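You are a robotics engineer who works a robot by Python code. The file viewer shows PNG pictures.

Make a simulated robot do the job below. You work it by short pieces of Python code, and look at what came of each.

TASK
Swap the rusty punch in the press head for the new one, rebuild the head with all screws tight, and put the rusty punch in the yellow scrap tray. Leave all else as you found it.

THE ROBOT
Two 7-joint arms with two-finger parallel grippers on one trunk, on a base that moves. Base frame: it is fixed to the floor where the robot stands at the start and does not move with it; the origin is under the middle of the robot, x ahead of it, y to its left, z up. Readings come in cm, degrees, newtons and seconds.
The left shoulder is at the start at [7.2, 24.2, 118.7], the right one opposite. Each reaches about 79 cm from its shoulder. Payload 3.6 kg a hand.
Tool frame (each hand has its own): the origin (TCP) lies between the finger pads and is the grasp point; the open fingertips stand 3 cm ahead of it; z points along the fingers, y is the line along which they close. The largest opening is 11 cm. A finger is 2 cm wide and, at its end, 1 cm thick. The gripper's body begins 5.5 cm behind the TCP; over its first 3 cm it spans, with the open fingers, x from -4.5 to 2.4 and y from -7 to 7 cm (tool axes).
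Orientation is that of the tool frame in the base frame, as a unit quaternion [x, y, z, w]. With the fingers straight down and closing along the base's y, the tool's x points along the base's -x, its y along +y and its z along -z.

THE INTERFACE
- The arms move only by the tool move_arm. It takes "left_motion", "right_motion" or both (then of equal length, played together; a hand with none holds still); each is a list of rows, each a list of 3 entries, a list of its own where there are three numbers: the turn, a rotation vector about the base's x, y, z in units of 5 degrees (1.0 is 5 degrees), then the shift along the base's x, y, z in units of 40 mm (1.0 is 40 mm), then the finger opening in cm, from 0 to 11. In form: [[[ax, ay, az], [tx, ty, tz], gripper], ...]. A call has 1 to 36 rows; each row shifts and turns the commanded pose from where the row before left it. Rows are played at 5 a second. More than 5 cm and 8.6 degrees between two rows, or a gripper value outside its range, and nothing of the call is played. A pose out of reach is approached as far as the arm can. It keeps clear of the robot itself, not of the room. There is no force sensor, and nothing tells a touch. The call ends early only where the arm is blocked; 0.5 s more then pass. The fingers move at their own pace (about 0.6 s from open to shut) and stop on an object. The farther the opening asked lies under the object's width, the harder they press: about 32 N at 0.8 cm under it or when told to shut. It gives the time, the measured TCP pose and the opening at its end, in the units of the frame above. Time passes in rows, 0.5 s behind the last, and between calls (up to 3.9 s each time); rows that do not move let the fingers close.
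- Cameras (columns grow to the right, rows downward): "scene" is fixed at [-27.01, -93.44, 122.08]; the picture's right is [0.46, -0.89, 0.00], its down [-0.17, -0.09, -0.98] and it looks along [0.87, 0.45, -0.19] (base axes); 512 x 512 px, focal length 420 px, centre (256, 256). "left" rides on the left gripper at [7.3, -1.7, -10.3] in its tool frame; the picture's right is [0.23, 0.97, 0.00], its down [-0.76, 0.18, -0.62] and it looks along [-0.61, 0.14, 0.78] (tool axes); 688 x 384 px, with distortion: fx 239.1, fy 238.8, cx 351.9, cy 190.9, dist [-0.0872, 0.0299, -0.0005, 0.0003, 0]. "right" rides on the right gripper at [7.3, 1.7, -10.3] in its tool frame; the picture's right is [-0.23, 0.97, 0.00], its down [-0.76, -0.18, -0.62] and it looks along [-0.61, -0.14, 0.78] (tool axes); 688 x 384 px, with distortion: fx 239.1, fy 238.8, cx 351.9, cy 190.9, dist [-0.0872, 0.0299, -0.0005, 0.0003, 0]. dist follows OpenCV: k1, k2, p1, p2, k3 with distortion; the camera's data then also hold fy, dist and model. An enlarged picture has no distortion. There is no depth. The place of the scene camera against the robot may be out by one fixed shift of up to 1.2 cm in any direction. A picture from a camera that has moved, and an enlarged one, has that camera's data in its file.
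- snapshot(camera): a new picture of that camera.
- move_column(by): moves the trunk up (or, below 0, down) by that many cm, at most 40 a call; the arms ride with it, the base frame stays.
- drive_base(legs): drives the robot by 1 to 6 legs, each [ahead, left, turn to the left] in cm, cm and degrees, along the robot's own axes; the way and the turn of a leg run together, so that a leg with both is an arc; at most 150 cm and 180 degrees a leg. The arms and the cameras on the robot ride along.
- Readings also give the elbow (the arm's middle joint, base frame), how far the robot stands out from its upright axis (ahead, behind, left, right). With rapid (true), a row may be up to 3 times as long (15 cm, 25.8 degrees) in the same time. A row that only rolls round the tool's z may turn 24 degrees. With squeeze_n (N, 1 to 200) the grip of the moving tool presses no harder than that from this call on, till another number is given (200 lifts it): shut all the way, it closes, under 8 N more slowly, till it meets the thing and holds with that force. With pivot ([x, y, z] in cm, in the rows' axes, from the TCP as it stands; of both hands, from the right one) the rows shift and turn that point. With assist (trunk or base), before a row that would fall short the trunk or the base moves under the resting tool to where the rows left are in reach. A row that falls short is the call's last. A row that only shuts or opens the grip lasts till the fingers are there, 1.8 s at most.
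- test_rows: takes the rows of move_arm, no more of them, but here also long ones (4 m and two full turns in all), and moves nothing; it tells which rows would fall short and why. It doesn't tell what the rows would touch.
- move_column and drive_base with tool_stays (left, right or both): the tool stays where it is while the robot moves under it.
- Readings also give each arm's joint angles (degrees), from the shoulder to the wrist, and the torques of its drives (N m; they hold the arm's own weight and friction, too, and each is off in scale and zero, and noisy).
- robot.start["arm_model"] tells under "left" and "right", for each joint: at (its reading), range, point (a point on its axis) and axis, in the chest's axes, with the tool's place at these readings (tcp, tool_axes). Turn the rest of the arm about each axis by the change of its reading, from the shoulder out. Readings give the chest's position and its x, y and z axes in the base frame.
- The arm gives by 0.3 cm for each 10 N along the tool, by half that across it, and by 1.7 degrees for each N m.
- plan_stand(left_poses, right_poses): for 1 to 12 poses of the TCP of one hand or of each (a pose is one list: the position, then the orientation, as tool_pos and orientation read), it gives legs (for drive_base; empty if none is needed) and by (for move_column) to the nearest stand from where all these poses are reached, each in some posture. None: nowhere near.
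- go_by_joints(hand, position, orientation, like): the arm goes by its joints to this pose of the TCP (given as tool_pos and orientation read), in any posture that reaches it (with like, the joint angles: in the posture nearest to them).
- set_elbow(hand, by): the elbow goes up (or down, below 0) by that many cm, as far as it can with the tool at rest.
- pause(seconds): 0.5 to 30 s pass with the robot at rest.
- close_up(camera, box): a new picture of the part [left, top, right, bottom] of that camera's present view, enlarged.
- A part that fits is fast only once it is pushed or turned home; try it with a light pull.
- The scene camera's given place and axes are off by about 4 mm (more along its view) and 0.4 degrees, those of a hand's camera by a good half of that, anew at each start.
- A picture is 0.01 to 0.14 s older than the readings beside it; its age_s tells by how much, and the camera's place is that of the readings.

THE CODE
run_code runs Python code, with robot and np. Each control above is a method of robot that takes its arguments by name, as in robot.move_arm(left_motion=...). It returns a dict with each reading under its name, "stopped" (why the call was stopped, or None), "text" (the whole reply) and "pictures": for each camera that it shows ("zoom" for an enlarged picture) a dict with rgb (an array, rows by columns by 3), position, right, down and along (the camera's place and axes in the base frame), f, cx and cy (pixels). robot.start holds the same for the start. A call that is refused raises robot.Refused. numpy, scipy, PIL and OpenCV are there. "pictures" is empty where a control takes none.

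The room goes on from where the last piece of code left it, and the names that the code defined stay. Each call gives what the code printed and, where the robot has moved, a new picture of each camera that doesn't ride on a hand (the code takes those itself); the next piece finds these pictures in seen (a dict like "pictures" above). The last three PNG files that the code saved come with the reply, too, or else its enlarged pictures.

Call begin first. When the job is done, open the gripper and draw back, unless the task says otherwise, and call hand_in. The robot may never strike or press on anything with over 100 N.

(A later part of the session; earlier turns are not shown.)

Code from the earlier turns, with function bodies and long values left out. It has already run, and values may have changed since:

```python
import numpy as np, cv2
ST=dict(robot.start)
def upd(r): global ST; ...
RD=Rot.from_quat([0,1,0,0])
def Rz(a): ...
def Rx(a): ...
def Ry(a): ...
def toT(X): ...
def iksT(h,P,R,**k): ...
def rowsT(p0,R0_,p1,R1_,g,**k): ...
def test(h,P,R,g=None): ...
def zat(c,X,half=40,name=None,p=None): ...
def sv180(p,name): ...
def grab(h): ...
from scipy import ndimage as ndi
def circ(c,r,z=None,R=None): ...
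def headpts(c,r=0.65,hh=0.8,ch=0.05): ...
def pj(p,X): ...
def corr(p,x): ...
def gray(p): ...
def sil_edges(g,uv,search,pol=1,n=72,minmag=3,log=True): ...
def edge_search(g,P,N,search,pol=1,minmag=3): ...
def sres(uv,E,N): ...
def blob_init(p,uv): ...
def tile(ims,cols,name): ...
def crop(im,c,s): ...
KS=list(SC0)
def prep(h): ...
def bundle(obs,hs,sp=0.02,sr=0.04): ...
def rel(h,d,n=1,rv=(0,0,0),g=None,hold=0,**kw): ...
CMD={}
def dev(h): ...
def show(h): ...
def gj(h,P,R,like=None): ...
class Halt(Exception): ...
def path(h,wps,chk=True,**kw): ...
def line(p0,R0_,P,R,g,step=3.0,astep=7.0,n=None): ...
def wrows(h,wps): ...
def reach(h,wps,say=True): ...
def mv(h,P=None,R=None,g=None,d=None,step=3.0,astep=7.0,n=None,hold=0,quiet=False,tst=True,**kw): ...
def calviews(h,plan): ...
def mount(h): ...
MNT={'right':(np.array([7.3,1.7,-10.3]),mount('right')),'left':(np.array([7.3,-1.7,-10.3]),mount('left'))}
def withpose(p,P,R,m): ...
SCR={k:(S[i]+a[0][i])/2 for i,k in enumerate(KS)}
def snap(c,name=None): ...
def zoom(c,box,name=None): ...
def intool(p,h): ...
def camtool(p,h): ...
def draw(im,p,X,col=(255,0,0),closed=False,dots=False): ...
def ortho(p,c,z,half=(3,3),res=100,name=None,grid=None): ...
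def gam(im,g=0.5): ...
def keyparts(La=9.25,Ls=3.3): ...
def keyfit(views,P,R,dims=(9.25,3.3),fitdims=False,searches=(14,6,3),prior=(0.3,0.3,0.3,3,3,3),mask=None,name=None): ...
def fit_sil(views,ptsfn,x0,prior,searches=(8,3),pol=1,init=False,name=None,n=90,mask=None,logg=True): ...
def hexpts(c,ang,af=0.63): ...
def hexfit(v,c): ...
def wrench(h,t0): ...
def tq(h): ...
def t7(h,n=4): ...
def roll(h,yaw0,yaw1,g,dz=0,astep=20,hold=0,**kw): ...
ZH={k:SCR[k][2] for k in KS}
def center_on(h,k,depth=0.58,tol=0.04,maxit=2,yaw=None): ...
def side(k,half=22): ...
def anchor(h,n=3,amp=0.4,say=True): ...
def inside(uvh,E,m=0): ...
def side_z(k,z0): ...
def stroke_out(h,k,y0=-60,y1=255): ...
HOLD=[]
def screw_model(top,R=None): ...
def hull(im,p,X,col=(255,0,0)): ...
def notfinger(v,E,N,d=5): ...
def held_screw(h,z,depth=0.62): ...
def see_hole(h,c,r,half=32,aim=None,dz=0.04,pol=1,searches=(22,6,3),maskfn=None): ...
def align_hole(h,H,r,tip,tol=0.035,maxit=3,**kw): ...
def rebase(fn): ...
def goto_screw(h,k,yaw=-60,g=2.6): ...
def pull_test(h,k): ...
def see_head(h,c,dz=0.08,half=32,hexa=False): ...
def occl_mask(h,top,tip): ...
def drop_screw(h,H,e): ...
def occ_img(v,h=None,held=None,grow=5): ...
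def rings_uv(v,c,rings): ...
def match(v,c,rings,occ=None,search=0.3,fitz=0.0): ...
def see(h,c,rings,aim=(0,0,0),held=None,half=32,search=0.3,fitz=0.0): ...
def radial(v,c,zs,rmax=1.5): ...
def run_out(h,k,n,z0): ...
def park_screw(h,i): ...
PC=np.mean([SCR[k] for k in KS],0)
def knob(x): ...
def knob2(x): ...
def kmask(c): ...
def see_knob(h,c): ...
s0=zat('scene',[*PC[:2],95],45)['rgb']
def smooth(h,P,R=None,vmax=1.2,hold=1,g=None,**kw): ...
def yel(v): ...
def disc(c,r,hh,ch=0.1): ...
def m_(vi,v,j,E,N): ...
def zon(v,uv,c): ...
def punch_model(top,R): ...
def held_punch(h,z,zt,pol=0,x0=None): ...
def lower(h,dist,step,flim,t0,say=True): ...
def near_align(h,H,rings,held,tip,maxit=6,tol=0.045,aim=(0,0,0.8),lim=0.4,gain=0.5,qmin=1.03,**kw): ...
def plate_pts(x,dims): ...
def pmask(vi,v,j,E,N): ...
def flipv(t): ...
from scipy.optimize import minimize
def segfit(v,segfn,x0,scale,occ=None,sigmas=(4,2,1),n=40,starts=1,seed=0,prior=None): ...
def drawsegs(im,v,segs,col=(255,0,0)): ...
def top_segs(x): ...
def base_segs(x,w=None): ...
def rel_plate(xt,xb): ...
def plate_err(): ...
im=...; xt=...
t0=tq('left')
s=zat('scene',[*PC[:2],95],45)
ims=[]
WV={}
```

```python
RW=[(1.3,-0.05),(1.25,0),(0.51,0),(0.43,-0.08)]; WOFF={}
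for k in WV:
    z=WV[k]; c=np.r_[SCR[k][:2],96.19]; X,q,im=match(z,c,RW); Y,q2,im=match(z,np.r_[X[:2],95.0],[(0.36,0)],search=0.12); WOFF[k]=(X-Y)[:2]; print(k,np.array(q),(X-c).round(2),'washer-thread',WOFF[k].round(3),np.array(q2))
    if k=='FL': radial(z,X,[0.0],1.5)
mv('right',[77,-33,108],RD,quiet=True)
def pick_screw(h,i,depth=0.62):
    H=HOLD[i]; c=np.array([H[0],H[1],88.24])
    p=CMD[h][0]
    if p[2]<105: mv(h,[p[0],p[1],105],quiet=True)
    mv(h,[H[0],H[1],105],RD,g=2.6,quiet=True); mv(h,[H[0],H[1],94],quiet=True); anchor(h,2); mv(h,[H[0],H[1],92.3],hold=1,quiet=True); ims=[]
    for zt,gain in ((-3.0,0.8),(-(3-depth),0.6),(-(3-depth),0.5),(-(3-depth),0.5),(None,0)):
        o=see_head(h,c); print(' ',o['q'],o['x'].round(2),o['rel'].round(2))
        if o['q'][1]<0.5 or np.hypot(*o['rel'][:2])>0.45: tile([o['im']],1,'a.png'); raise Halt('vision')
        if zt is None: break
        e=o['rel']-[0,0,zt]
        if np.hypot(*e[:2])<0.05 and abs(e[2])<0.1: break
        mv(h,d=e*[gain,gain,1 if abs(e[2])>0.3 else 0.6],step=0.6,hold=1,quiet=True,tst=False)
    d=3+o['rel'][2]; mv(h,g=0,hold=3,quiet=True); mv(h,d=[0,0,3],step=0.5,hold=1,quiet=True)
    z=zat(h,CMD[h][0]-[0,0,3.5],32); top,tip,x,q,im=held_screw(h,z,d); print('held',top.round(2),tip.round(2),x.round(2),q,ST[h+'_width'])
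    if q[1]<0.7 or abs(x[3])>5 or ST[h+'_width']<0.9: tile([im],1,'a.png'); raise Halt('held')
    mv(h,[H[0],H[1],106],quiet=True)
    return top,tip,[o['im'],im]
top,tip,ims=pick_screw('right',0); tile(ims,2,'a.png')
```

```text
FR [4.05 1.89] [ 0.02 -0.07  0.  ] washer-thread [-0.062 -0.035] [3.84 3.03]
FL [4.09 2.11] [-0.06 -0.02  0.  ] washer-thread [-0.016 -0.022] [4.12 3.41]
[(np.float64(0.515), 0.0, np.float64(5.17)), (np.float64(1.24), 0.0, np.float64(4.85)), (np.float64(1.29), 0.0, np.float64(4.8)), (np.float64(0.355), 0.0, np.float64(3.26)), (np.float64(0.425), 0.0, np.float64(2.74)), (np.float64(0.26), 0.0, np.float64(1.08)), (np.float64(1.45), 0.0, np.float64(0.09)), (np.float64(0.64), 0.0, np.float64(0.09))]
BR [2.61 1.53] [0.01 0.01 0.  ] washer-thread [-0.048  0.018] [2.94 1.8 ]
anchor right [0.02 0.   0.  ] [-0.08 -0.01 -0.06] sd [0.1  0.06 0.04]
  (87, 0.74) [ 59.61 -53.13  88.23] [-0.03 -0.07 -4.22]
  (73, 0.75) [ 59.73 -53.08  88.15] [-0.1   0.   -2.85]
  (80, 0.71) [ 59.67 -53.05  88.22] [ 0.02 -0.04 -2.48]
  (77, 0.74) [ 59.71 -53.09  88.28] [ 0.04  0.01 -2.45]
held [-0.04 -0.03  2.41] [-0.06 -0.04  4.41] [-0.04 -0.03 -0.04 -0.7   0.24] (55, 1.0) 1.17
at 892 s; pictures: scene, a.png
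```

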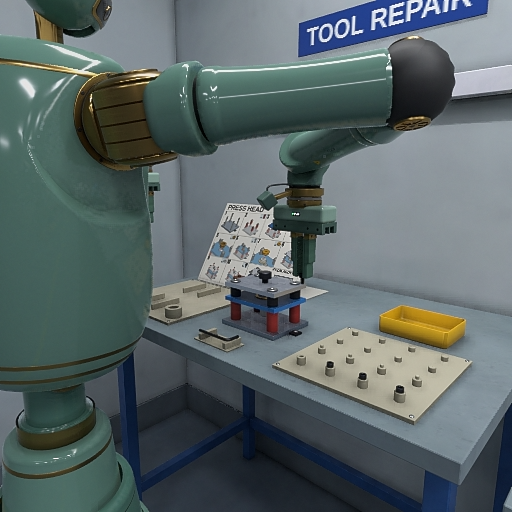

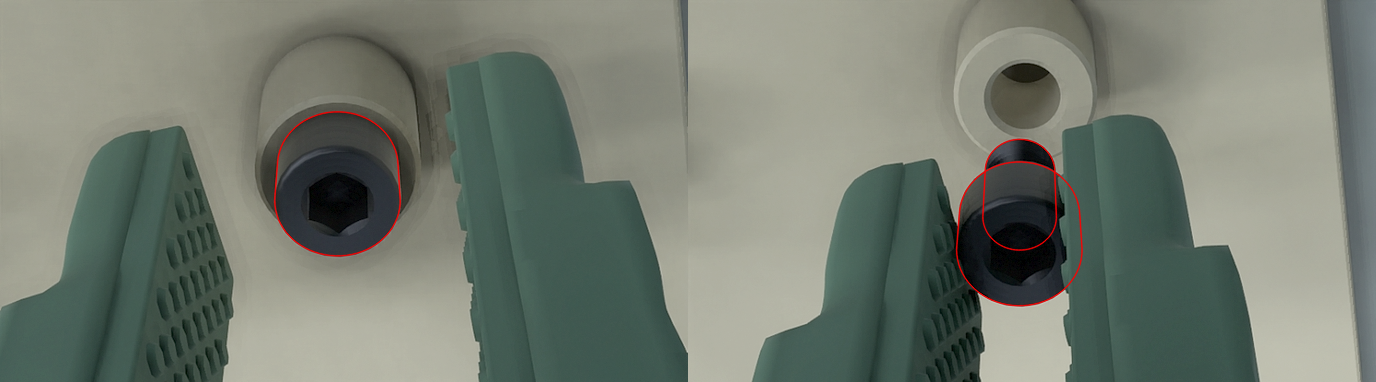

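```python
RW=[(1.295,-0.05),(1.24,0),(0.515,0),(0.425,-0.08),(1.295,-0.26,1)]
def start_screw(h,k,top,tip):
    W=np.r_[SCR[k][:2],96.19]; held=screw_model(top,Rx(180))
    mv(h,[W[0],W[1],106],RD,quiet=True); roll(h,0,255,0,astep=15); mv(h,[W[0],W[1],102.4],step=1,hold=1,quiet=True)
    o=see(h,W,RW,(0,0,1),held); e=o['rel']-CMD[h][1].apply(tip); print(np.array(o['q']),(o['x']-W).round(2),e.round(2)); ims=[o['im']]
    if o['q'][1]<1.08 or np.hypot(*e[:2])>0.5: tile(ims,1,'a.png'); raise Halt('vision')
    off=np.r_[WOFF.get(k,np.zeros(2)),0]*0.7
    mv(h,d=(e-off)*[0.8,0.8,1]+[0,0,0.45],step=0.45,hold=1,quiet=True,tst=False)
    tip2=tip+CMD[h][1].inv().apply(off)
    e,im2=near_align(h,W,RW,held,tip2,aim=(0,0,0.6)); ims.append(im2[-1]); tile(ims,2,'a.png')
    assert np.hypot(*e[:2])<0.08
    t0=tq(h); z0=CMD[h][0][2]; hit=lower(h,-e[2]+0.4,0.3,3.5,t0)
    if not hit: hit=lower(h,0.55,0.11,3.5,t0)
    print('tip z at stop',round(96.19-e[2]-(z0-CMD[h][0][2]),2),hit)
    ims+=[side(k)['rgb'],zat(h,W+[0,0,0.8],32)['rgb']]; tile(ims,2,'a.png'); return t0
t0=start_screw('right','FR',top,tip)
```

```text
[2.09 1.61] [-0.2   0.11  0.  ] [-0.16  0.04 -1.74]
 near [1.37 1.81] [-0.078 -0.062 -0.524]
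 near [1.33 1.73] [-0.028 -0.016 -0.582]
  z 100.81 [-1.5   0.2  -0.8   0.18 -0.58  0.02] [0.19 0.02 0.05]
  z 100.51 [-2.   -1.2  -0.6   0.4  -0.52  0.03] [0.12 0.09 0.09]
  z 100.21 [-5.5  -0.9   0.5   0.28 -1.16 -0.1 ] [ 0.18  0.11 -0.01]
  z 100.12 [-2.7 -0.2  0.1  0.1 -0.6  0. ] [ 0.11 -0.02 -0.01]
  z 100.01 [-2.9   2.4   0.4  -0.32 -0.33 -0.07] [ 0.09 -0.02  0.03]
  z 99.9 [-3.7   2.5  -1.    0.09 -0.63  0.  ] [ 0.1  -0.02  0.1 ]
  z 99.79 [-8.6  -1.9  -0.1   0.38 -0.71 -0.02] [-0.03 -0.    0.16]
  z 99.68 [-3.8   2.2  -7.3  -0.01 -0.26  0.07] [-0.02 -0.01  0.27]
tip z at stop 95.35 True
at 905 s; pictures: scene, a.png
```

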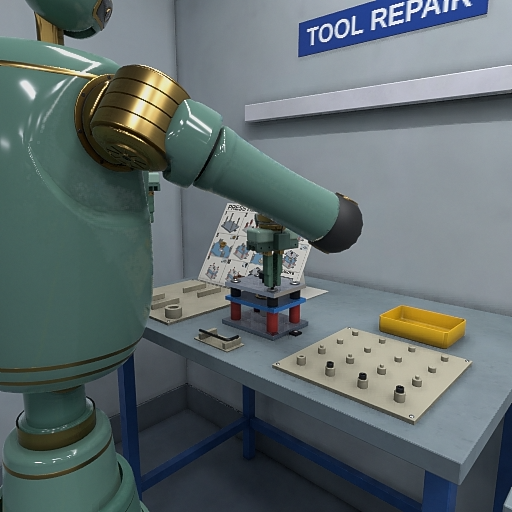

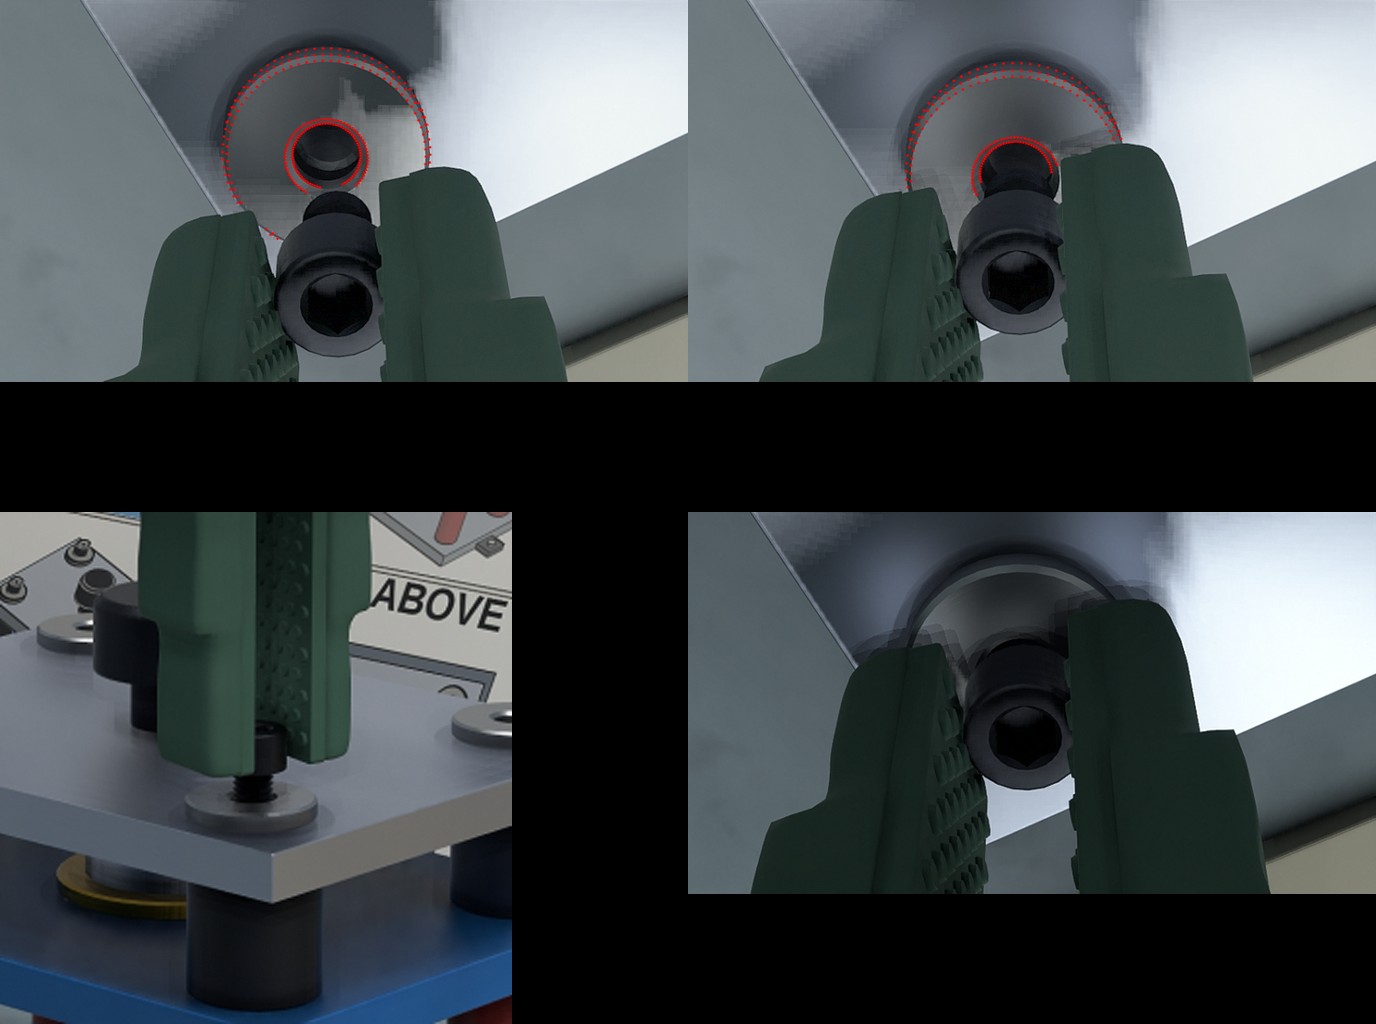

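```python
def first_turn(h,k):
    mv(h,d=[0,0,0.08],quiet=True,tst=False); s1=side(k)['rgb'][150:350,156:356]
    roll(h,255,100,0,dz=-0.054,astep=12); print('t7',tq(h)[6],dev(h)[0].round(2),ST[h+'_width'])
    roll(h,100,-60,0,dz=-0.056,astep=15,hold=1); print('t7',tq(h)[6],dev(h)[0].round(2),ST[h+'_width']); t0=tq(h); d0=dev(h)[0]; s2=side(k)['rgb'][150:350,156:356]
    mv(h,d=[0,0,0.4],n=2,hold=1,quiet=True,tst=False); w=wrench(h,t0); dz=(dev(h)[0]-d0)[2]; s3=side(k)['rgb'][150:350,156:356]; print('pull',w,round(dz,2))
    mv(h,d=[0,0,-0.22],quiet=True,tst=False); print('elbow',toT(ST[h+'_elbow']).round(0))
    return w[2]>6,[s1,s2,s3]
ok,ims=first_turn('right','FR'); tile(ims,3,'a.png'); print(ok)
```

```text
t7 0.04 [0.11 0.01 0.12] 1.17
t7 0.01 [ 0.18 -0.01  0.05] 1.16
pull [-1.5  -3.6  11.1   0.57 -0.35  0.05] -0.39
elbow [ 57. -64. 126.]
True
at 912 s; pictures: scene, a.png
```

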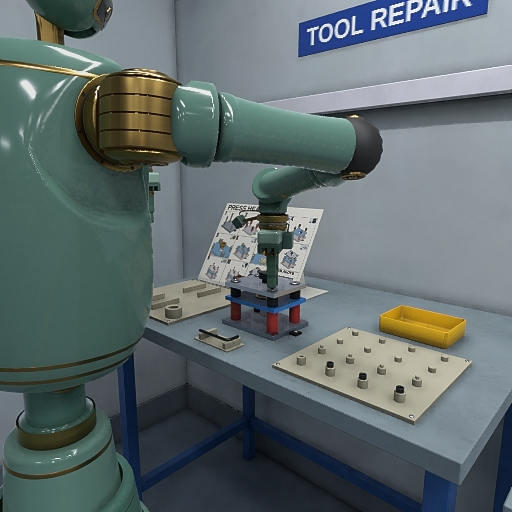

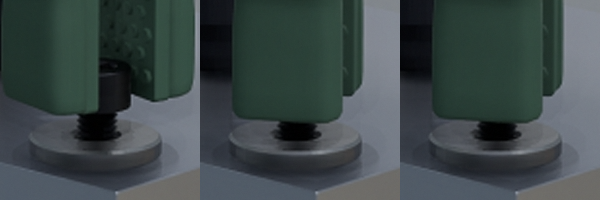

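```python
def hexcurve(c,a,ap=0.305):
    s=np.linspace(-0.42,0.42,14)*2*ap*np.tan(np.pi/6); Ps=[];Ns=[]
    for i in range(6):
        t=np.radians(a+30+60*i); n=np.array([np.cos(t),np.sin(t),0]); d=np.array([-n[1],n[0],0]); P=ap*n+s[:,None]*d
        P[:,2]=-np.maximum(0.36-np.hypot(ap,s),0)*0.9; Ps.append(P+c); Ns.append(np.tile(n,(14,1)))
    return np.vstack(Ps),np.vstack(Ns)
def hexfit(v,c):
    g=ndi.gaussian_filter(np.log(v['rgb'].astype(float).mean(2)+8)*60,0.8)
    def score(a,c):
        P,N=hexcurve(c,a); a_,b_=pj(v,P+N*0.015),pj(v,P-N*0.015)
        d=ndi.map_coordinates(g,a_.T[::-1],order=1)-ndi.map_coordinates(g,b_.T[::-1],order=1)
        return np.mean(np.sign(d)*np.sqrt(np.abs(d)))
    best=max((score(a,c+[dx,dy,0]),a,dx,dy) for a in np.arange(0,60,3.) for dx in (-.03,0,.03) for dy in (-.03,0,.03))
    x0=np.array(best[1:]); r=minimize(lambda x:-score(x[0],c+[x[1],x[2],0]),x0,method='Nelder-Mead',options=dict(initial_simplex=np.vstack([x0,x0+np.diag([2,0.01,0.01])]),xatol=1e-3,fatol=1e-4))
    return r.x[0]%60,0.61,c+[r.x[1],r.x[2],0]
def look(h,k):
    o=see_head(h,np.r_[SCR[k][:2],ZH[k]],hexa=True); return o['ang'],crop(o['im'],pj(o['z'],o['x'])[0],100)
def release_wind(h,y0,y1):
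    mv(h,g=2.6,hold=2,quiet=True); mv(h,d=[0,0,1.4],quiet=True,tst=False); roll(h,y0,y1,2.6)
def center_on(h,k,depth=0.6,maxit=4):
    for it in range(maxit+1):
        o=see_head(h,np.r_[SCR[k][:2],ZH[k]],dz=0.12); e=o['rel']-[0,0,-(3-depth)]
        if o['q'][1]<0.4 or np.abs(e[:2]).max()>0.5 or abs(e[2])>2.5: tile([o['im']],1,'a.png'); print(o['q'],o['rel']); raise Halt('vision')
        if (np.hypot(*e[:2])<0.06 and abs(e[2])<0.08) or it==maxit: break
        gn=0.8 if it==0 else 0.5
        mv(h,d=e*[gn,gn,1 if abs(e[2])>0.3 else 0.6],step=0.8,hold=1,quiet=True,tst=False)
    return o,e
def stroke_in(h,k,y0=255,y1=-60):
    o,e=center_on(h,k); mv(h,g=0,hold=2,quiet=True); w0=ST[h+'_width']
    roll(h,y0,y1,0,dz=-0.125*(y0-y1)/360); t=tq(h)[6]; w1=ST[h+'_width']; ZH[k]=max(ZH[k]-0.125*(y0-y1)/360,SCR[k][2])
    mv(h,g=2.6,hold=2,quiet=True); mv(h,d=[0,0,1.4],quiet=True,tst=False); a,im=look(h,k); zs,q,im2=side_z(k,ZH[k]+0.05)
    print(k,'e',e.round(2),'w',w0,w1,'t7',t,'hex',round(a,1),'side',round(zs,3),'ZH',round(ZH[k],2)); roll(h,y1,255,2.6); return [im,im2]
k='FR'; ZH[k]=SCR[k][2]+0.625-0.11
mv('right',g=2.6,hold=2,quiet=True); mv('right',d=[0,0,1.4],quiet=True,tst=False); a,im=look('right',k); zs,q,im2=side_z(k,ZH[k]); print(a,zs); ims=[im,im2]; roll('right',-60,255,2.6)
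for i in range(4): ims+=stroke_in('right',k)
tile(ims[::2]+ims[1::2],5,'a.png')
```

```text
54.97510270194559 97.6162225889584
FR e [ 0.02 -0.02 -0.01] w 1.19 1.18 t7 -0.02 hex 38.2 side 97.512 ZH 97.4
FR e [-0.01  0.01 -0.  ] w 1.2 1.2 t7 0.09 hex 18.1 side 97.405 ZH 97.29
FR e [ 0.   -0.02 -0.02] w 1.12 1.12 t7 0.01 hex 4.5 side 97.294 ZH 97.18
FR e [-0.01 -0.01  0.07] w 1.17 1.16 t7 0.1 hex 52.7 side 97.187 ZH 97.07
at 963 s; pictures: scene, a.png
```

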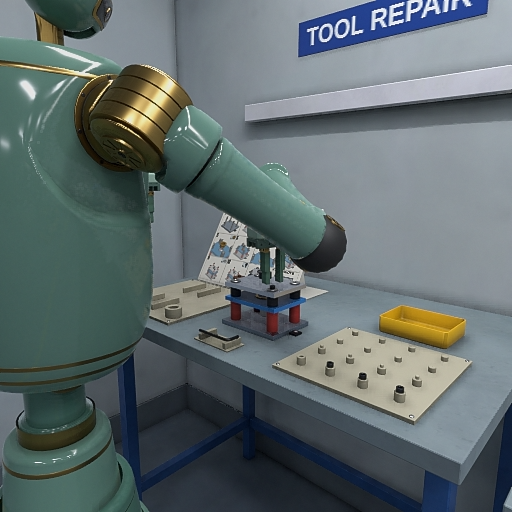

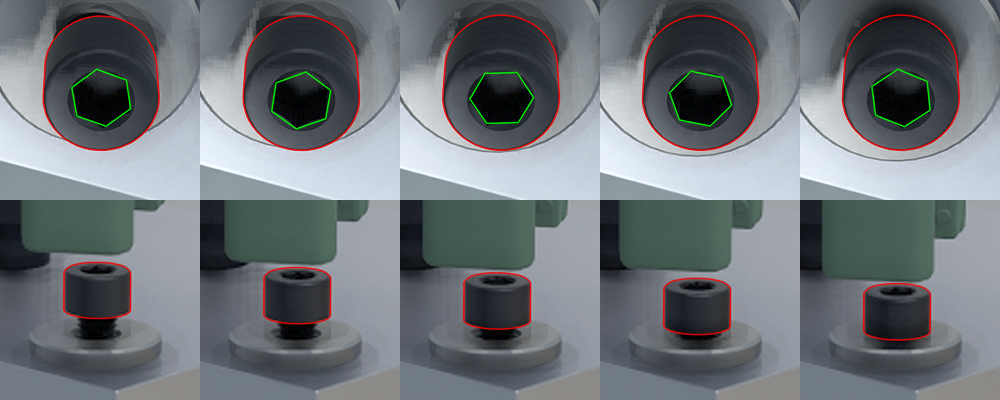

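```python
print(toT(ST['right_elbow']).round(0))
def hex_now(h,k):
    c=np.r_[SCR[k][:2],ZH[k]]; z=zat(h,c-[0,0,0.3],32)
    X,q,im=match(z,c,[(0.647,-0.05,-1),(0.36,0)],occ_img(z),search=0.25); a,_,cc=hexfit(z,X); draw(im,z,hexpts(cc,a,0.61),(0,255,0),True); return a,crop(im,pj(z,cc)[0],70)
o,e=center_on('right',k,depth=0.62); a0,im=hex_now('right',k); ims=[im]; print('hex',round(a0,1),e.round(2))
mv('right',g=0,hold=2,quiet=True); y=255
for yn in (135,105,75,55,35,15,-5,-25,-45,-65):
    roll('right',y,yn,0,dz=-0.125*(y-yn)/360 if yn>20 else 0,astep=12); y=yn; ZH[k]=max(SCR[k][2],97.07-0.125*(255-y)/360); t=tq('right')[6]; a,im=hex_now('right',k); ims.append(im)
    print('turned',255-y,'t7',t,'hex',round(a,1),'slip',round((a-(a0-(255-y))+20)%60-20,1),'w',ST['right_width'],'dev',dev('right')[1].round(1))
tile(ims,6,'a.png')
```

```text
[ 53. -61. 111.]
hex 52.4 [ 0.01 -0.04 -0.01]
turned 120 t7 0.01 hex 51.3 slip -1.2 w 1.23 dev [ 0.1 -0.3 -0.2]
turned 150 t7 0.06 hex 21.5 slip -1.0 w 1.23 dev [ 0.1 -0.3 -0.2]
turned 180 t7 0.12 hex 4.1 slip 11.6 w 1.2 dev [ 0.3  0.2 -0.1]
turned 200 t7 0.14 hex 48.1 slip 15.6 w 1.16 dev [-0.3 -0.1  0.4]
turned 220 t7 -0.06 hex 34.2 slip 21.7 w 1.15 dev [-0.  -0.3 -0. ]
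turned 240 t7 0.14 hex 21.5 slip 29.1 w 1.16 dev [ 0.  -0.1  0. ]
turned 260 t7 0.11 hex 8.0 slip 35.6 w 1.19 dev [ 0.1  0.2 -0. ]
turned 280 t7 0.16 hex 51.0 slip 38.6 w 1.2 dev [0.1 0.1 0.4]
turned 300 t7 0.1 hex 38.3 slip -14.1 w 1.18 dev [ 0.1 -0.3  0.1]
turned 320 t7 0.09 hex 41.9 slip 9.4 w 1.17 dev [-0.1  0.2  0.1]
at 976 s; pictures: scene, a.png
```

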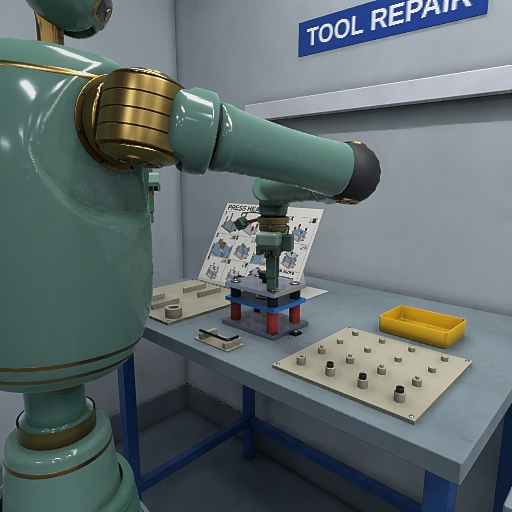

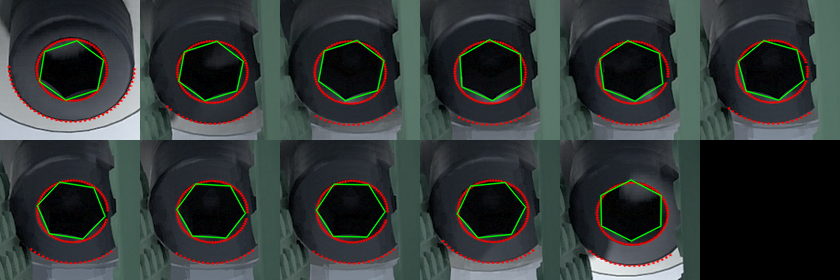

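```python
ZH[k]=SCR[k][2]
def snug(h,k,y0=60,y1=-60,astep=15):
    y=(CMD[h][1]*RD.inv()).as_euler('xyz',degrees=True)[2]; roll(h,y,y0,2.6)
    o,e=center_on(h,k,depth=0.64); mv(h,g=0,hold=2,quiet=True); roll(h,y0,y1,0,astep=astep); t=tq(h)[6]; w=ST[h+'_width']
    mv(h,g=2.6,hold=2,quiet=True); mv(h,d=[0,0,1.4],quiet=True,tst=False); a,im=look(h,k); zs,q,im2=side_z(k,ZH[k]+0.08); print(k,'snug t7',t,'w',w,'hex',round(a,1),'side',round(zs,3)); return a,[im,im2]
mv('right',g=2.6,hold=2,quiet=True); mv('right',d=[0,0,1.4],quiet=True,tst=False); a,im=look('right',k); zs,q,im2=side_z(k,97.08); print(a,zs); ims=[im,im2]
for i in range(2): a,i2=snug('right',k); ims+=i2
tile(ims[::2]+ims[1::2],3,'a.png')
```

```text
40.542102943841684 97.1059985201322
FR snug t7 0.16 w 1.21 hex 26.6 side 97.103
FR snug t7 0.18 w 1.21 hex 22.1 side 97.102
at 996 s; pictures: scene, a.png
```

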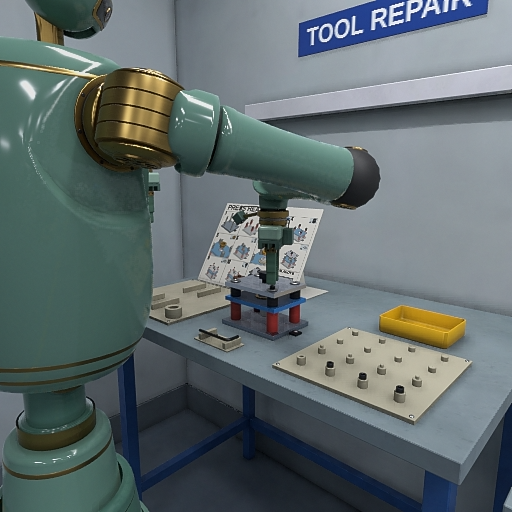

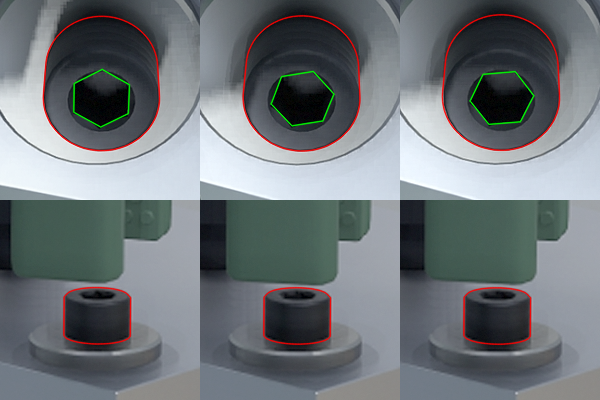

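```python
roll('right',-60,0,2.6); top,tip,ims=pick_screw('right',3); tile(ims,2,'b.png')
t0=start_screw('right','BL',top,tip)
```

```text
anchor right [ 0.09 -0.01 -0.13] [-0.01 -0.02 -0.02] sd [0.07 0.06 0.04]
  (83, 0.75) [ 59.56 -72.97  88.28] [ 0.12 -0.1  -4.1 ]
  (84, 0.68) [ 59.53 -72.78  88.18] [ 0.04  0.02 -3.  ]
  (83, 0.71) [ 59.51 -72.8   88.22] [-0.04  0.03 -2.34]
  (79, 0.75) [ 59.5  -72.8   88.21] [-0.03  0.02 -2.34]
held [ 0.02 -0.02  2.35] [-0.02 -0.03  4.35] [ 0.02 -0.02  0.01 -1.2   0.5 ] (59, 1.0) 1.19
[2.65 1.57] [-0.02 -0.05  0.  ] [ 0.12 -0.13 -1.71]
 near [1.43 1.87] [-0.058 -0.175 -0.779]
 near [1.56 1.82] [-0.004 -0.046 -0.722]
 near [1.72 2.01] [-0.075 -0.038 -0.717]
 near [1.71 1.87] [-0.046  0.008 -0.675]
 near [1.58 1.6 ] [ 0.083  0.049 -0.605]
 near [1.71 1.86] [-0.01   0.058 -0.591]
  z 100.84 [-1.6  -0.7   0.8  -0.04 -0.14 -0.06] [-0.01 -0.05  0.11]
  z 100.54 [ 0.1  -0.8   0.2   0.07  0.04 -0.01] [0.04 0.17 0.04]
  z 100.24 [ 1.4   0.8  -0.5  -0.1   0.13  0.05] [0.03 0.12 0.06]
  z 100.15 [-1.3  -1.4   0.9   0.14 -0.07 -0.03] [ 0.04  0.05 -0.03]
  z 100.04 [ 7.4   4.3  -0.1  -0.79  1.28  0.05] [0.09 0.07 0.03]
  z 99.93 [-0.8  -1.9   1.4   0.16 -0.3   0.03] [0.02 0.11 0.04]
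  z 99.82 [-1.4  -1.2   0.5   0.19 -0.46 -0.09] [0.02 0.11 0.15]
  z 99.71 [ 7.    2.7  -3.9  -0.7   0.81 -0.03] [0.03 0.11 0.26]
tip z at stop 95.35 True
at 1031 s; pictures: scene, b.png, a.png
```

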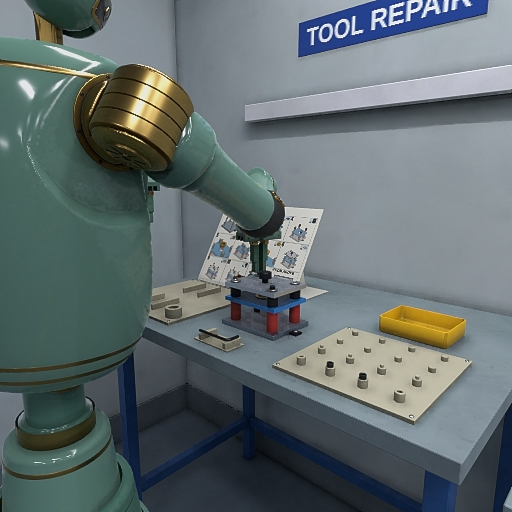

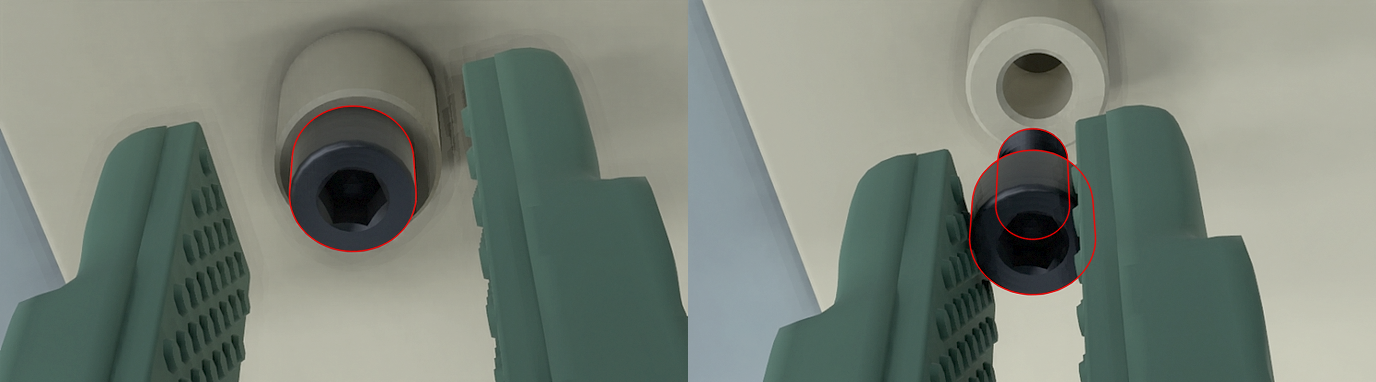

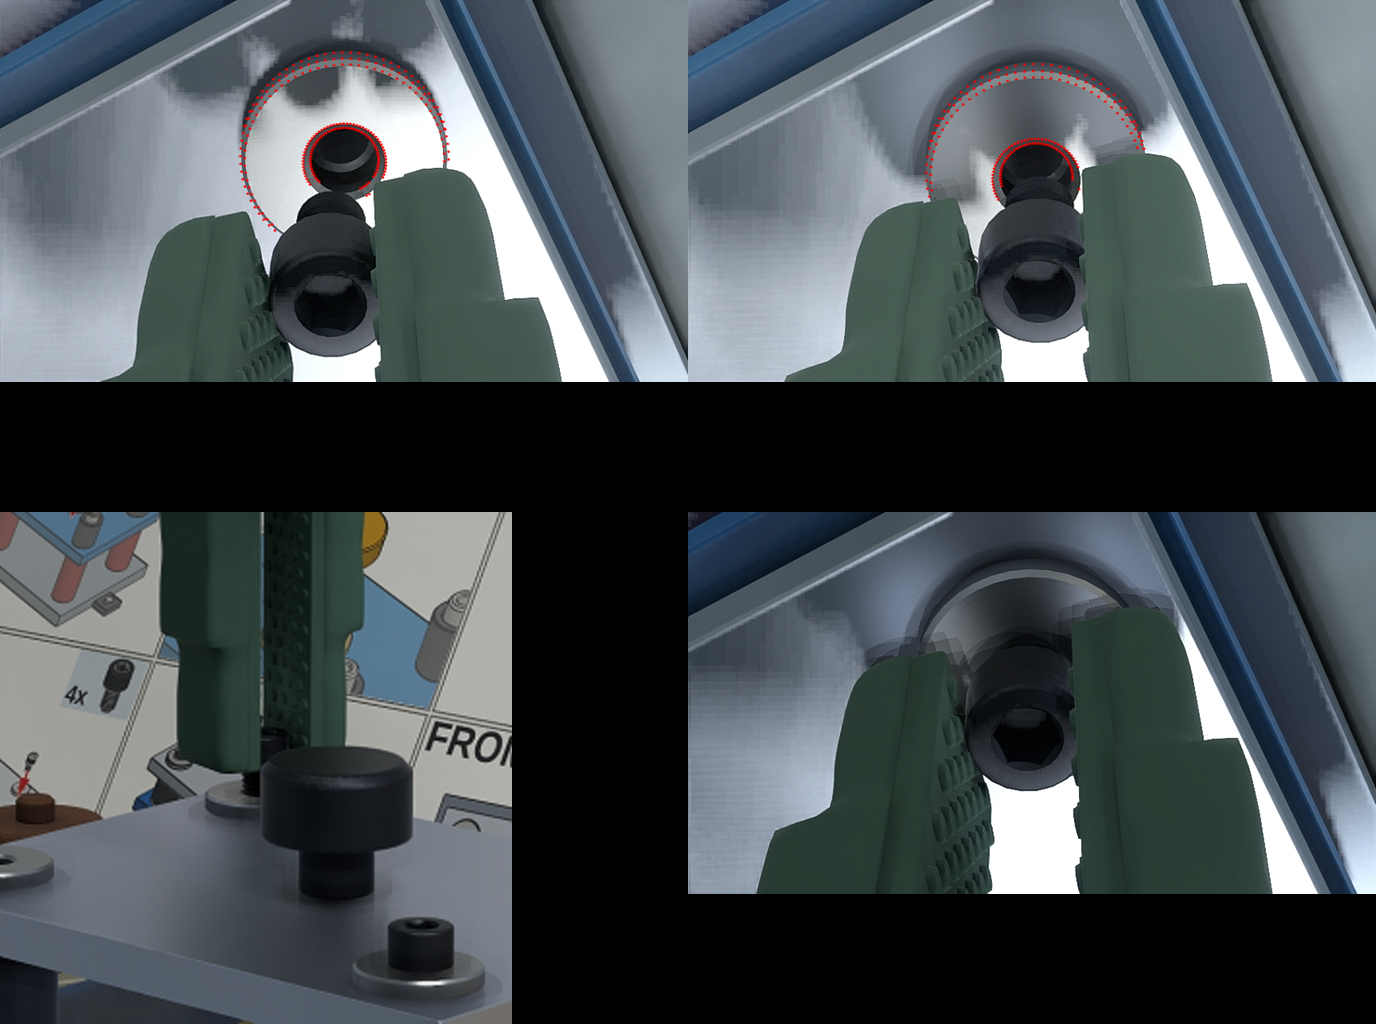

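```python
def run_in(k):
    ok,ims=first_turn('right',k); tile(ims,3,'b.png')
    if not ok: raise Halt('not caught')
    ZH[k]=SCR[k][2]+0.625-0.11
    mv('right',g=2.6,hold=2,quiet=True); mv('right',d=[0,0,1.4],quiet=True,tst=False); a,im=look('right',k); zs,q,im2=side_z(k,ZH[k]); print(round(a,1),round(zs,3)); ims=[im,im2]; roll('right',-60,255,2.6)
    for i in range(5): ims+=stroke_in('right',k)
    ZH[k]=SCR[k][2]
    for i in range(2):
        if i==0: roll('right',255,60,2.6)
        a,i2=snug('right',k); ims+=i2
    tile(ims[::2]+ims[1::2],8,'a.png'); print('elbow',toT(ST['right_elbow']).round(0)); return a
HEX={'FR':22.1}; HEX['BL']=run_in('BL')
```

```text
t7 0.04 [-0.08  0.34  0.21] 1.17
t7 0.01 [0.04 0.04 0.07] 1.17
pull [-4.   -2.4  10.   -0.07 -0.07 -0.02] -0.4
elbow [ 54. -42. 112.]
14.1 97.569
BL e [-0.04  0.01  0.03] w 1.14 1.14 t7 0.04 hex 1.8 side 97.431 ZH 97.38
BL e [-0.06  0.02 -0.02] w 1.18 1.18 t7 0.02 hex 39.0 side 97.388 ZH 97.27
BL e [-0.01  0.    0.02] w 1.19 1.19 t7 0.04 hex 40.6 side 97.226 ZH 97.16
BL e [ 0.04  0.03 -0.02] w 1.2 1.19 t7 0.04 hex 17.1 side 97.116 ZH 97.05
BL e [-0.04  0.01  0.03] w 1.16 1.17 t7 0.16 hex 19.2 side 97.039 ZH 96.98
BL snug t7 0.17 w 1.18 hex 17.3 side 97.038
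BL snug t7 0.01 w 1.17 hex 12.9 side 97.036
elbow [ 54. -43. 112.]
at 1115 s; pictures: scene, b.png, a.png
```

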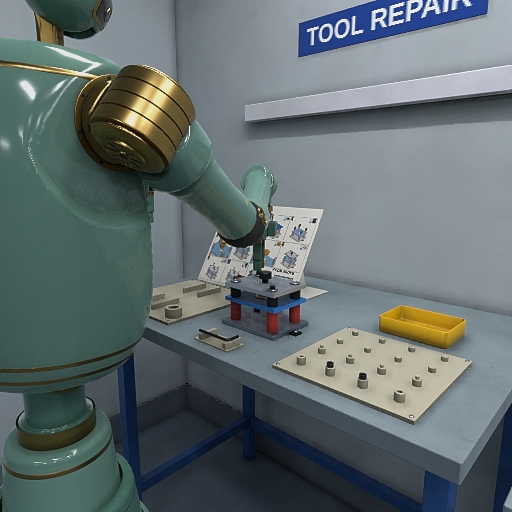

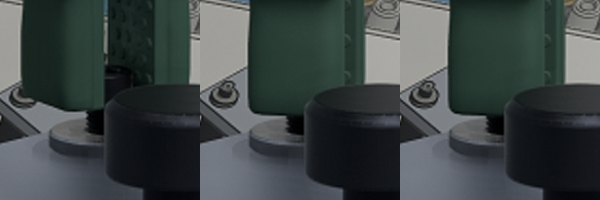

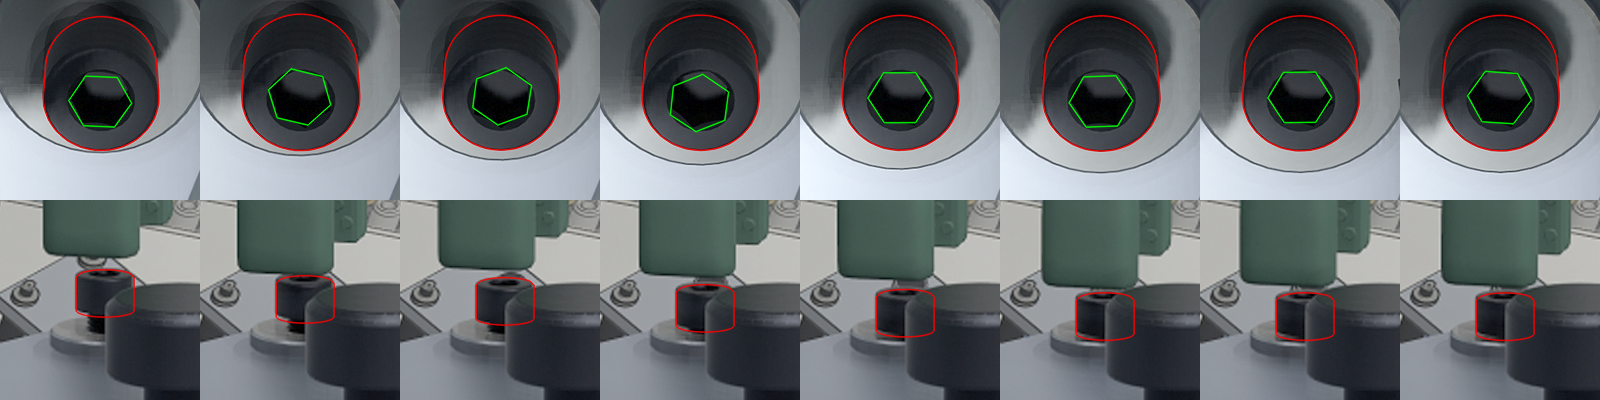

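```python
def elbow_up(h,target=128):
    by=target-ST[h+'_elbow'][2]
    if by>3:
        r=upd(robot.set_elbow(hand=h,by=float(by))); print(r['text'].split('clock')[0].strip(),toT(ST[h+'_elbow']).round(0)); 
        e,er=dev(h); print('dev',e.round(2),er.round(1))
roll('right',-60,0,2.6); mv('right',[70,-40,106],quiet=True); elbow_up('right')
top,tip,ims=pick_screw('right',1); tile(ims,2,'b.png')
t0=start_screw('right','BR',top,tip)
```

```text
[ 56. -66. 127.]
dev [-0.02  0.26 -0.23] [-0.1 -0.2 -0. ]
anchor right [-0.03 -0.06 -0.15] [-0.13 -0.09  0.04] sd [0.09 0.04 0.05]
  (83, 0.77) [ 59.66 -59.63  88.22] [-0.04 -0.1  -4.1 ]
  (79, 0.68) [ 59.5  -59.68  88.22] [ 0.05  0.03 -2.99]
  (80, 0.64) [ 59.7  -59.64  88.2 ] [ 0.07 -0.07 -2.41]
  (77, 0.71) [ 59.64 -59.7   88.22] [-0.02  0.02 -2.4 ]
held [ 0.   -0.01  2.41] [-0.03 -0.02  4.41] [ 0.   -0.01  0.01 -1.08  0.32] (60, 1.0) 1.17
[2.57 1.91] [-0.08  0.17  0.  ] [-0.   -0.09 -1.67]
 near [1.44 1.97] [ 0.001 -0.07  -0.536]
 near [1.46 1.79] [-0.02  -0.06  -0.557]
 near [1.54 1.91] [ 0.015  0.01  -0.559]
  z 100.88 [-0.2   0.3   0.6   0.01 -0.01  0.03] [-0.14  0.08 -0.05]
  z 100.58 [-7.3  -2.6   0.7   0.43 -1.1  -0.04] [ 0.03  0.03 -0.1 ]
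  z 100.28 [-5.8  -2.6   0.2   0.54 -1.11 -0.  ] [-0.03  0.   -0.11]
  z 100.22 [-2.1   0.6   0.5  -0.12 -0.11 -0.03] [-0.06  0.09 -0.12]
  z 100.11 [-7.5  -3.6   0.1   0.72 -1.23  0.01] [-0.06  0.06 -0.05]
  z 100.0 [-2.1   0.3  -0.6  -0.13 -0.06 -0.02] [-0.09  0.04 -0.02]
  z 99.89 [-1.6   2.4  -3.   -0.21 -0.01 -0.03] [-0.09  0.04  0.09]
  z 99.78 [-0.8   0.2  -5.9   0.23 -0.32  0.02] [-0.09  0.04  0.19]
tip z at stop 95.35 True
at 1146 s; pictures: scene, b.png, a.png
```

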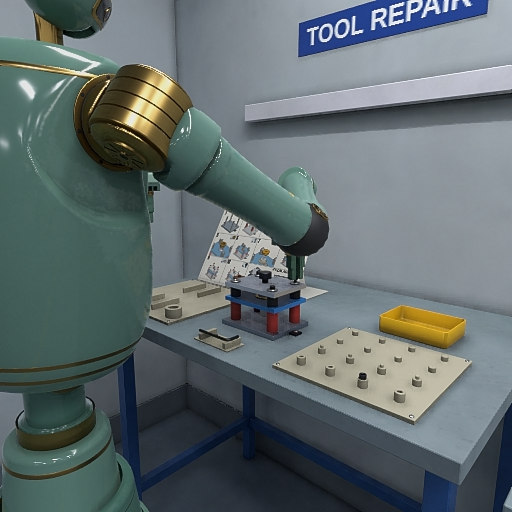

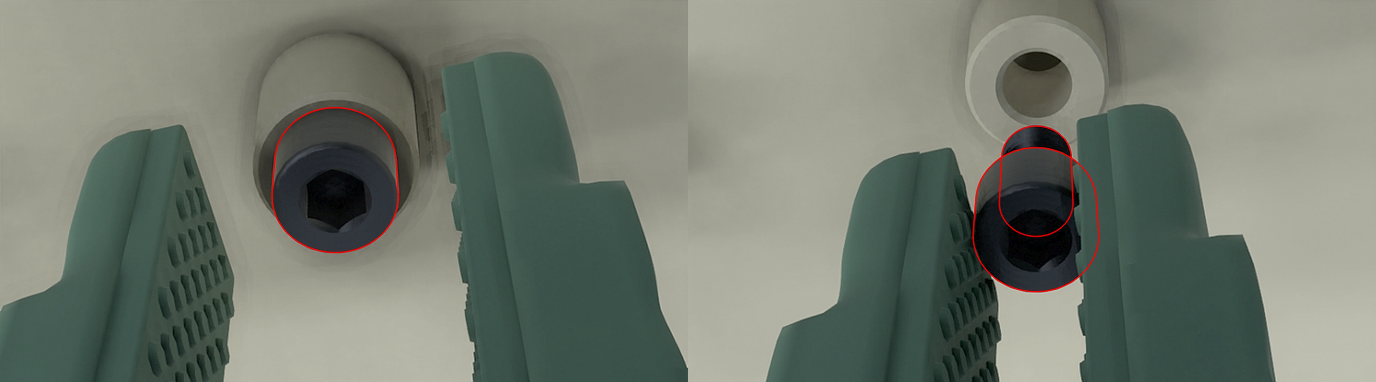

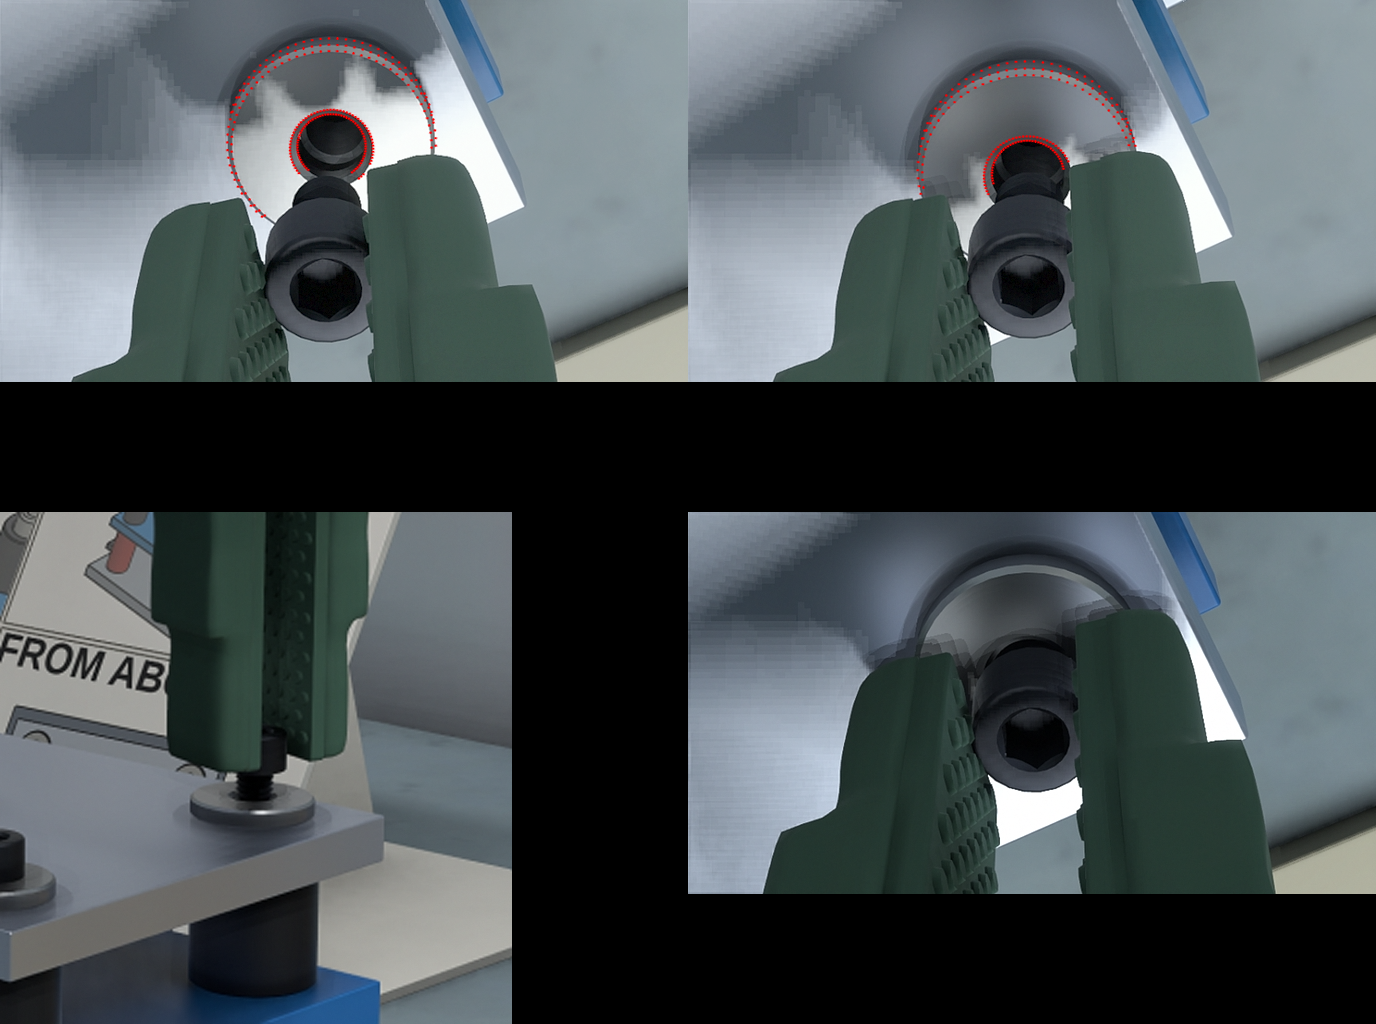

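```python
HEX['BR']=run_in('BR')
```

```text
t7 0.02 [0.03 0.08 0.09] 1.17
t7 0.04 [0.03 0.05 0.14] 1.17
pull [-0.1  -1.4   7.4   0.13  0.05  0.12] -0.4
elbow [ 57. -60. 119.]
43.6 97.59
BR e [0.05 0.01 0.04] w 1.19 1.18 t7 0.01 hex 36.5 side 97.488 ZH 97.38
BR e [-0.04 -0.03 -0.03] w 1.22 1.22 t7 0.05 hex 28.3 side 97.376 ZH 97.27
BR e [-0.01  0.05  0.  ] w 1.19 1.19 t7 -0.02 hex 11.2 side 97.269 ZH 97.16
BR e [ 0.03 -0.03 -0.05] w 1.17 1.16 t7 0.04 hex 45.7 side 97.157 ZH 97.05
BR e [ 0.01  0.01 -0.01] w 1.19 1.22 t7 0.11 hex 31.7 side 97.073 ZH 96.98
BR snug t7 0.03 w 1.21 hex 30.0 side 97.076
BR snug t7 0.21 w 1.2 hex 19.1 side 97.073
elbow [ 56. -59. 116.]
at 1229 s; pictures: scene, b.png, a.png
```

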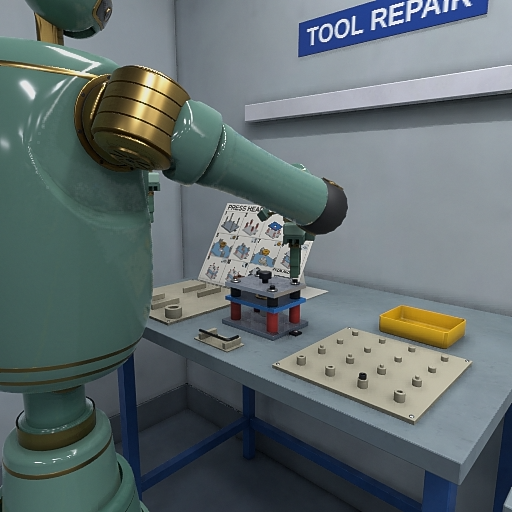

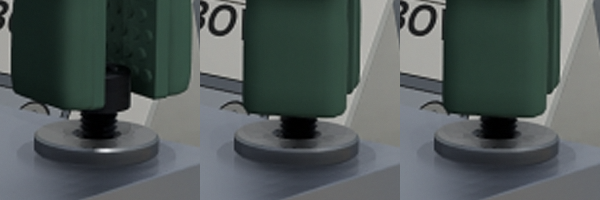

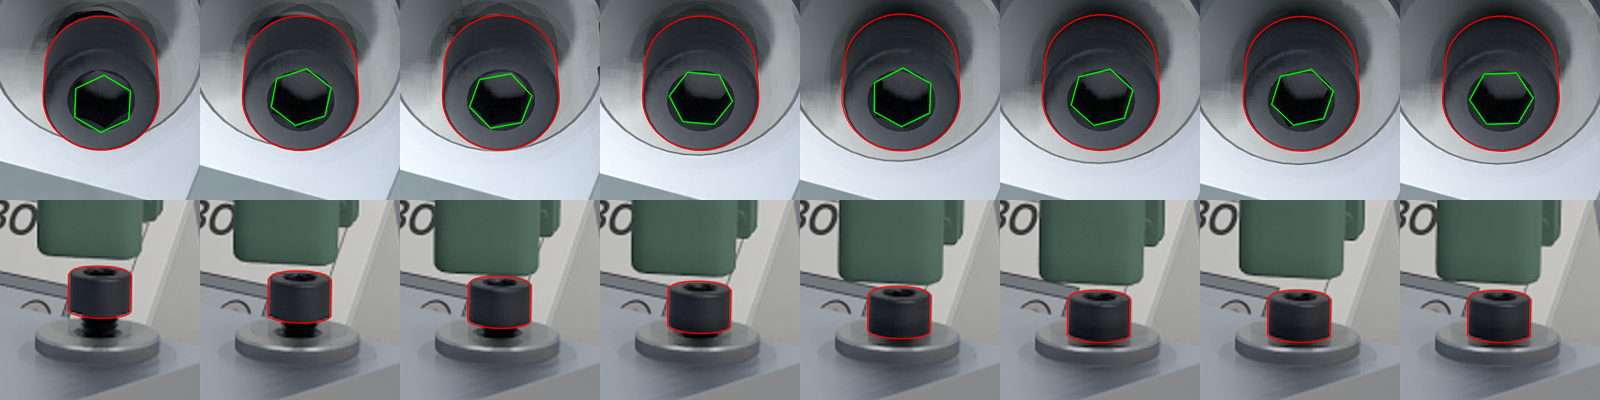

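```python
roll('right',-60,0,2.6); mv('right',[70,-42,106],quiet=True); elbow_up('right')
top,tip,ims=pick_screw('right',2); tile(ims,2,'b.png')
t0=start_screw('right','FL',top,tip)
```

```text
[ 55. -67. 128.]
dev [-0.12  0.07 -0.35] [-0.   0.1 -0. ]
anchor right [-0.05  0.18 -0.38] [ 0.09  0.16 -0.05] sd [0.05 0.04 0.05]
  (86, 0.71) [ 59.6  -66.19  88.19] [ 0.11  0.1  -4.13]
  (82, 0.65) [ 59.6  -66.3   88.19] [ 0.02 -0.03 -3.02]
  (81, 0.68) [ 59.52 -66.38  88.19] [-0.02 -0.04 -2.48]
  (80, 0.69) [ 59.52 -66.35  88.18] [ 0.1  -0.05 -2.31]
  (78, 0.69) [ 59.55 -66.26  88.22] [-0.01  0.02 -2.37]
held [ 0.02 -0.02  2.35] [-0.02 -0.04  4.35] [ 0.02 -0.02 -0.01 -1.22  0.41] (59, 1.0) 1.17
[2.61 1.94] [0.02 0.08 0.  ] [ 0.06  0.13 -1.86]
 near [1.15 1.55] [-0.039 -0.086 -0.512]
 near [1.33 1.57] [-0.072  0.018 -0.529]
 near [1.11 1.68] [-0.021 -0.025 -0.411]
  z 100.69 [ 1.7   1.8   1.4  -0.56  0.61 -0.01] [ 0.14 -0.13  0.13]
  z 100.39 [ 0.9   1.1   0.9  -0.21  0.21  0.02] [ 0.05 -0.1   0.23]
  z 100.18 [-0.4  -1.5   0.7   0.09  0.12 -0.  ] [ 0.02 -0.11  0.01]
  z 100.07 [-1.7  -2.1   0.9   0.27 -0.16 -0.02] [ 0.03 -0.13 -0.03]
  z 99.96 [ 1.5   1.5   0.4  -0.15  0.12  0.02] [ 0.06 -0.13  0.03]
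  z 99.85 [ 1.3   4.6   0.3  -0.84  0.69 -0.05] [-0.02 -0.19  0.13]
  z 99.74 [ 0.    2.8   0.1  -0.05  0.06 -0.  ] [-0.02 -0.18  0.24]
  z 99.63 [-0.5  -0.3  -2.4   0.3  -0.15 -0.02] [-0.01 -0.19  0.35]
tip z at stop 95.24 False
at 1262 s; pictures: scene, b.png, a.png
```

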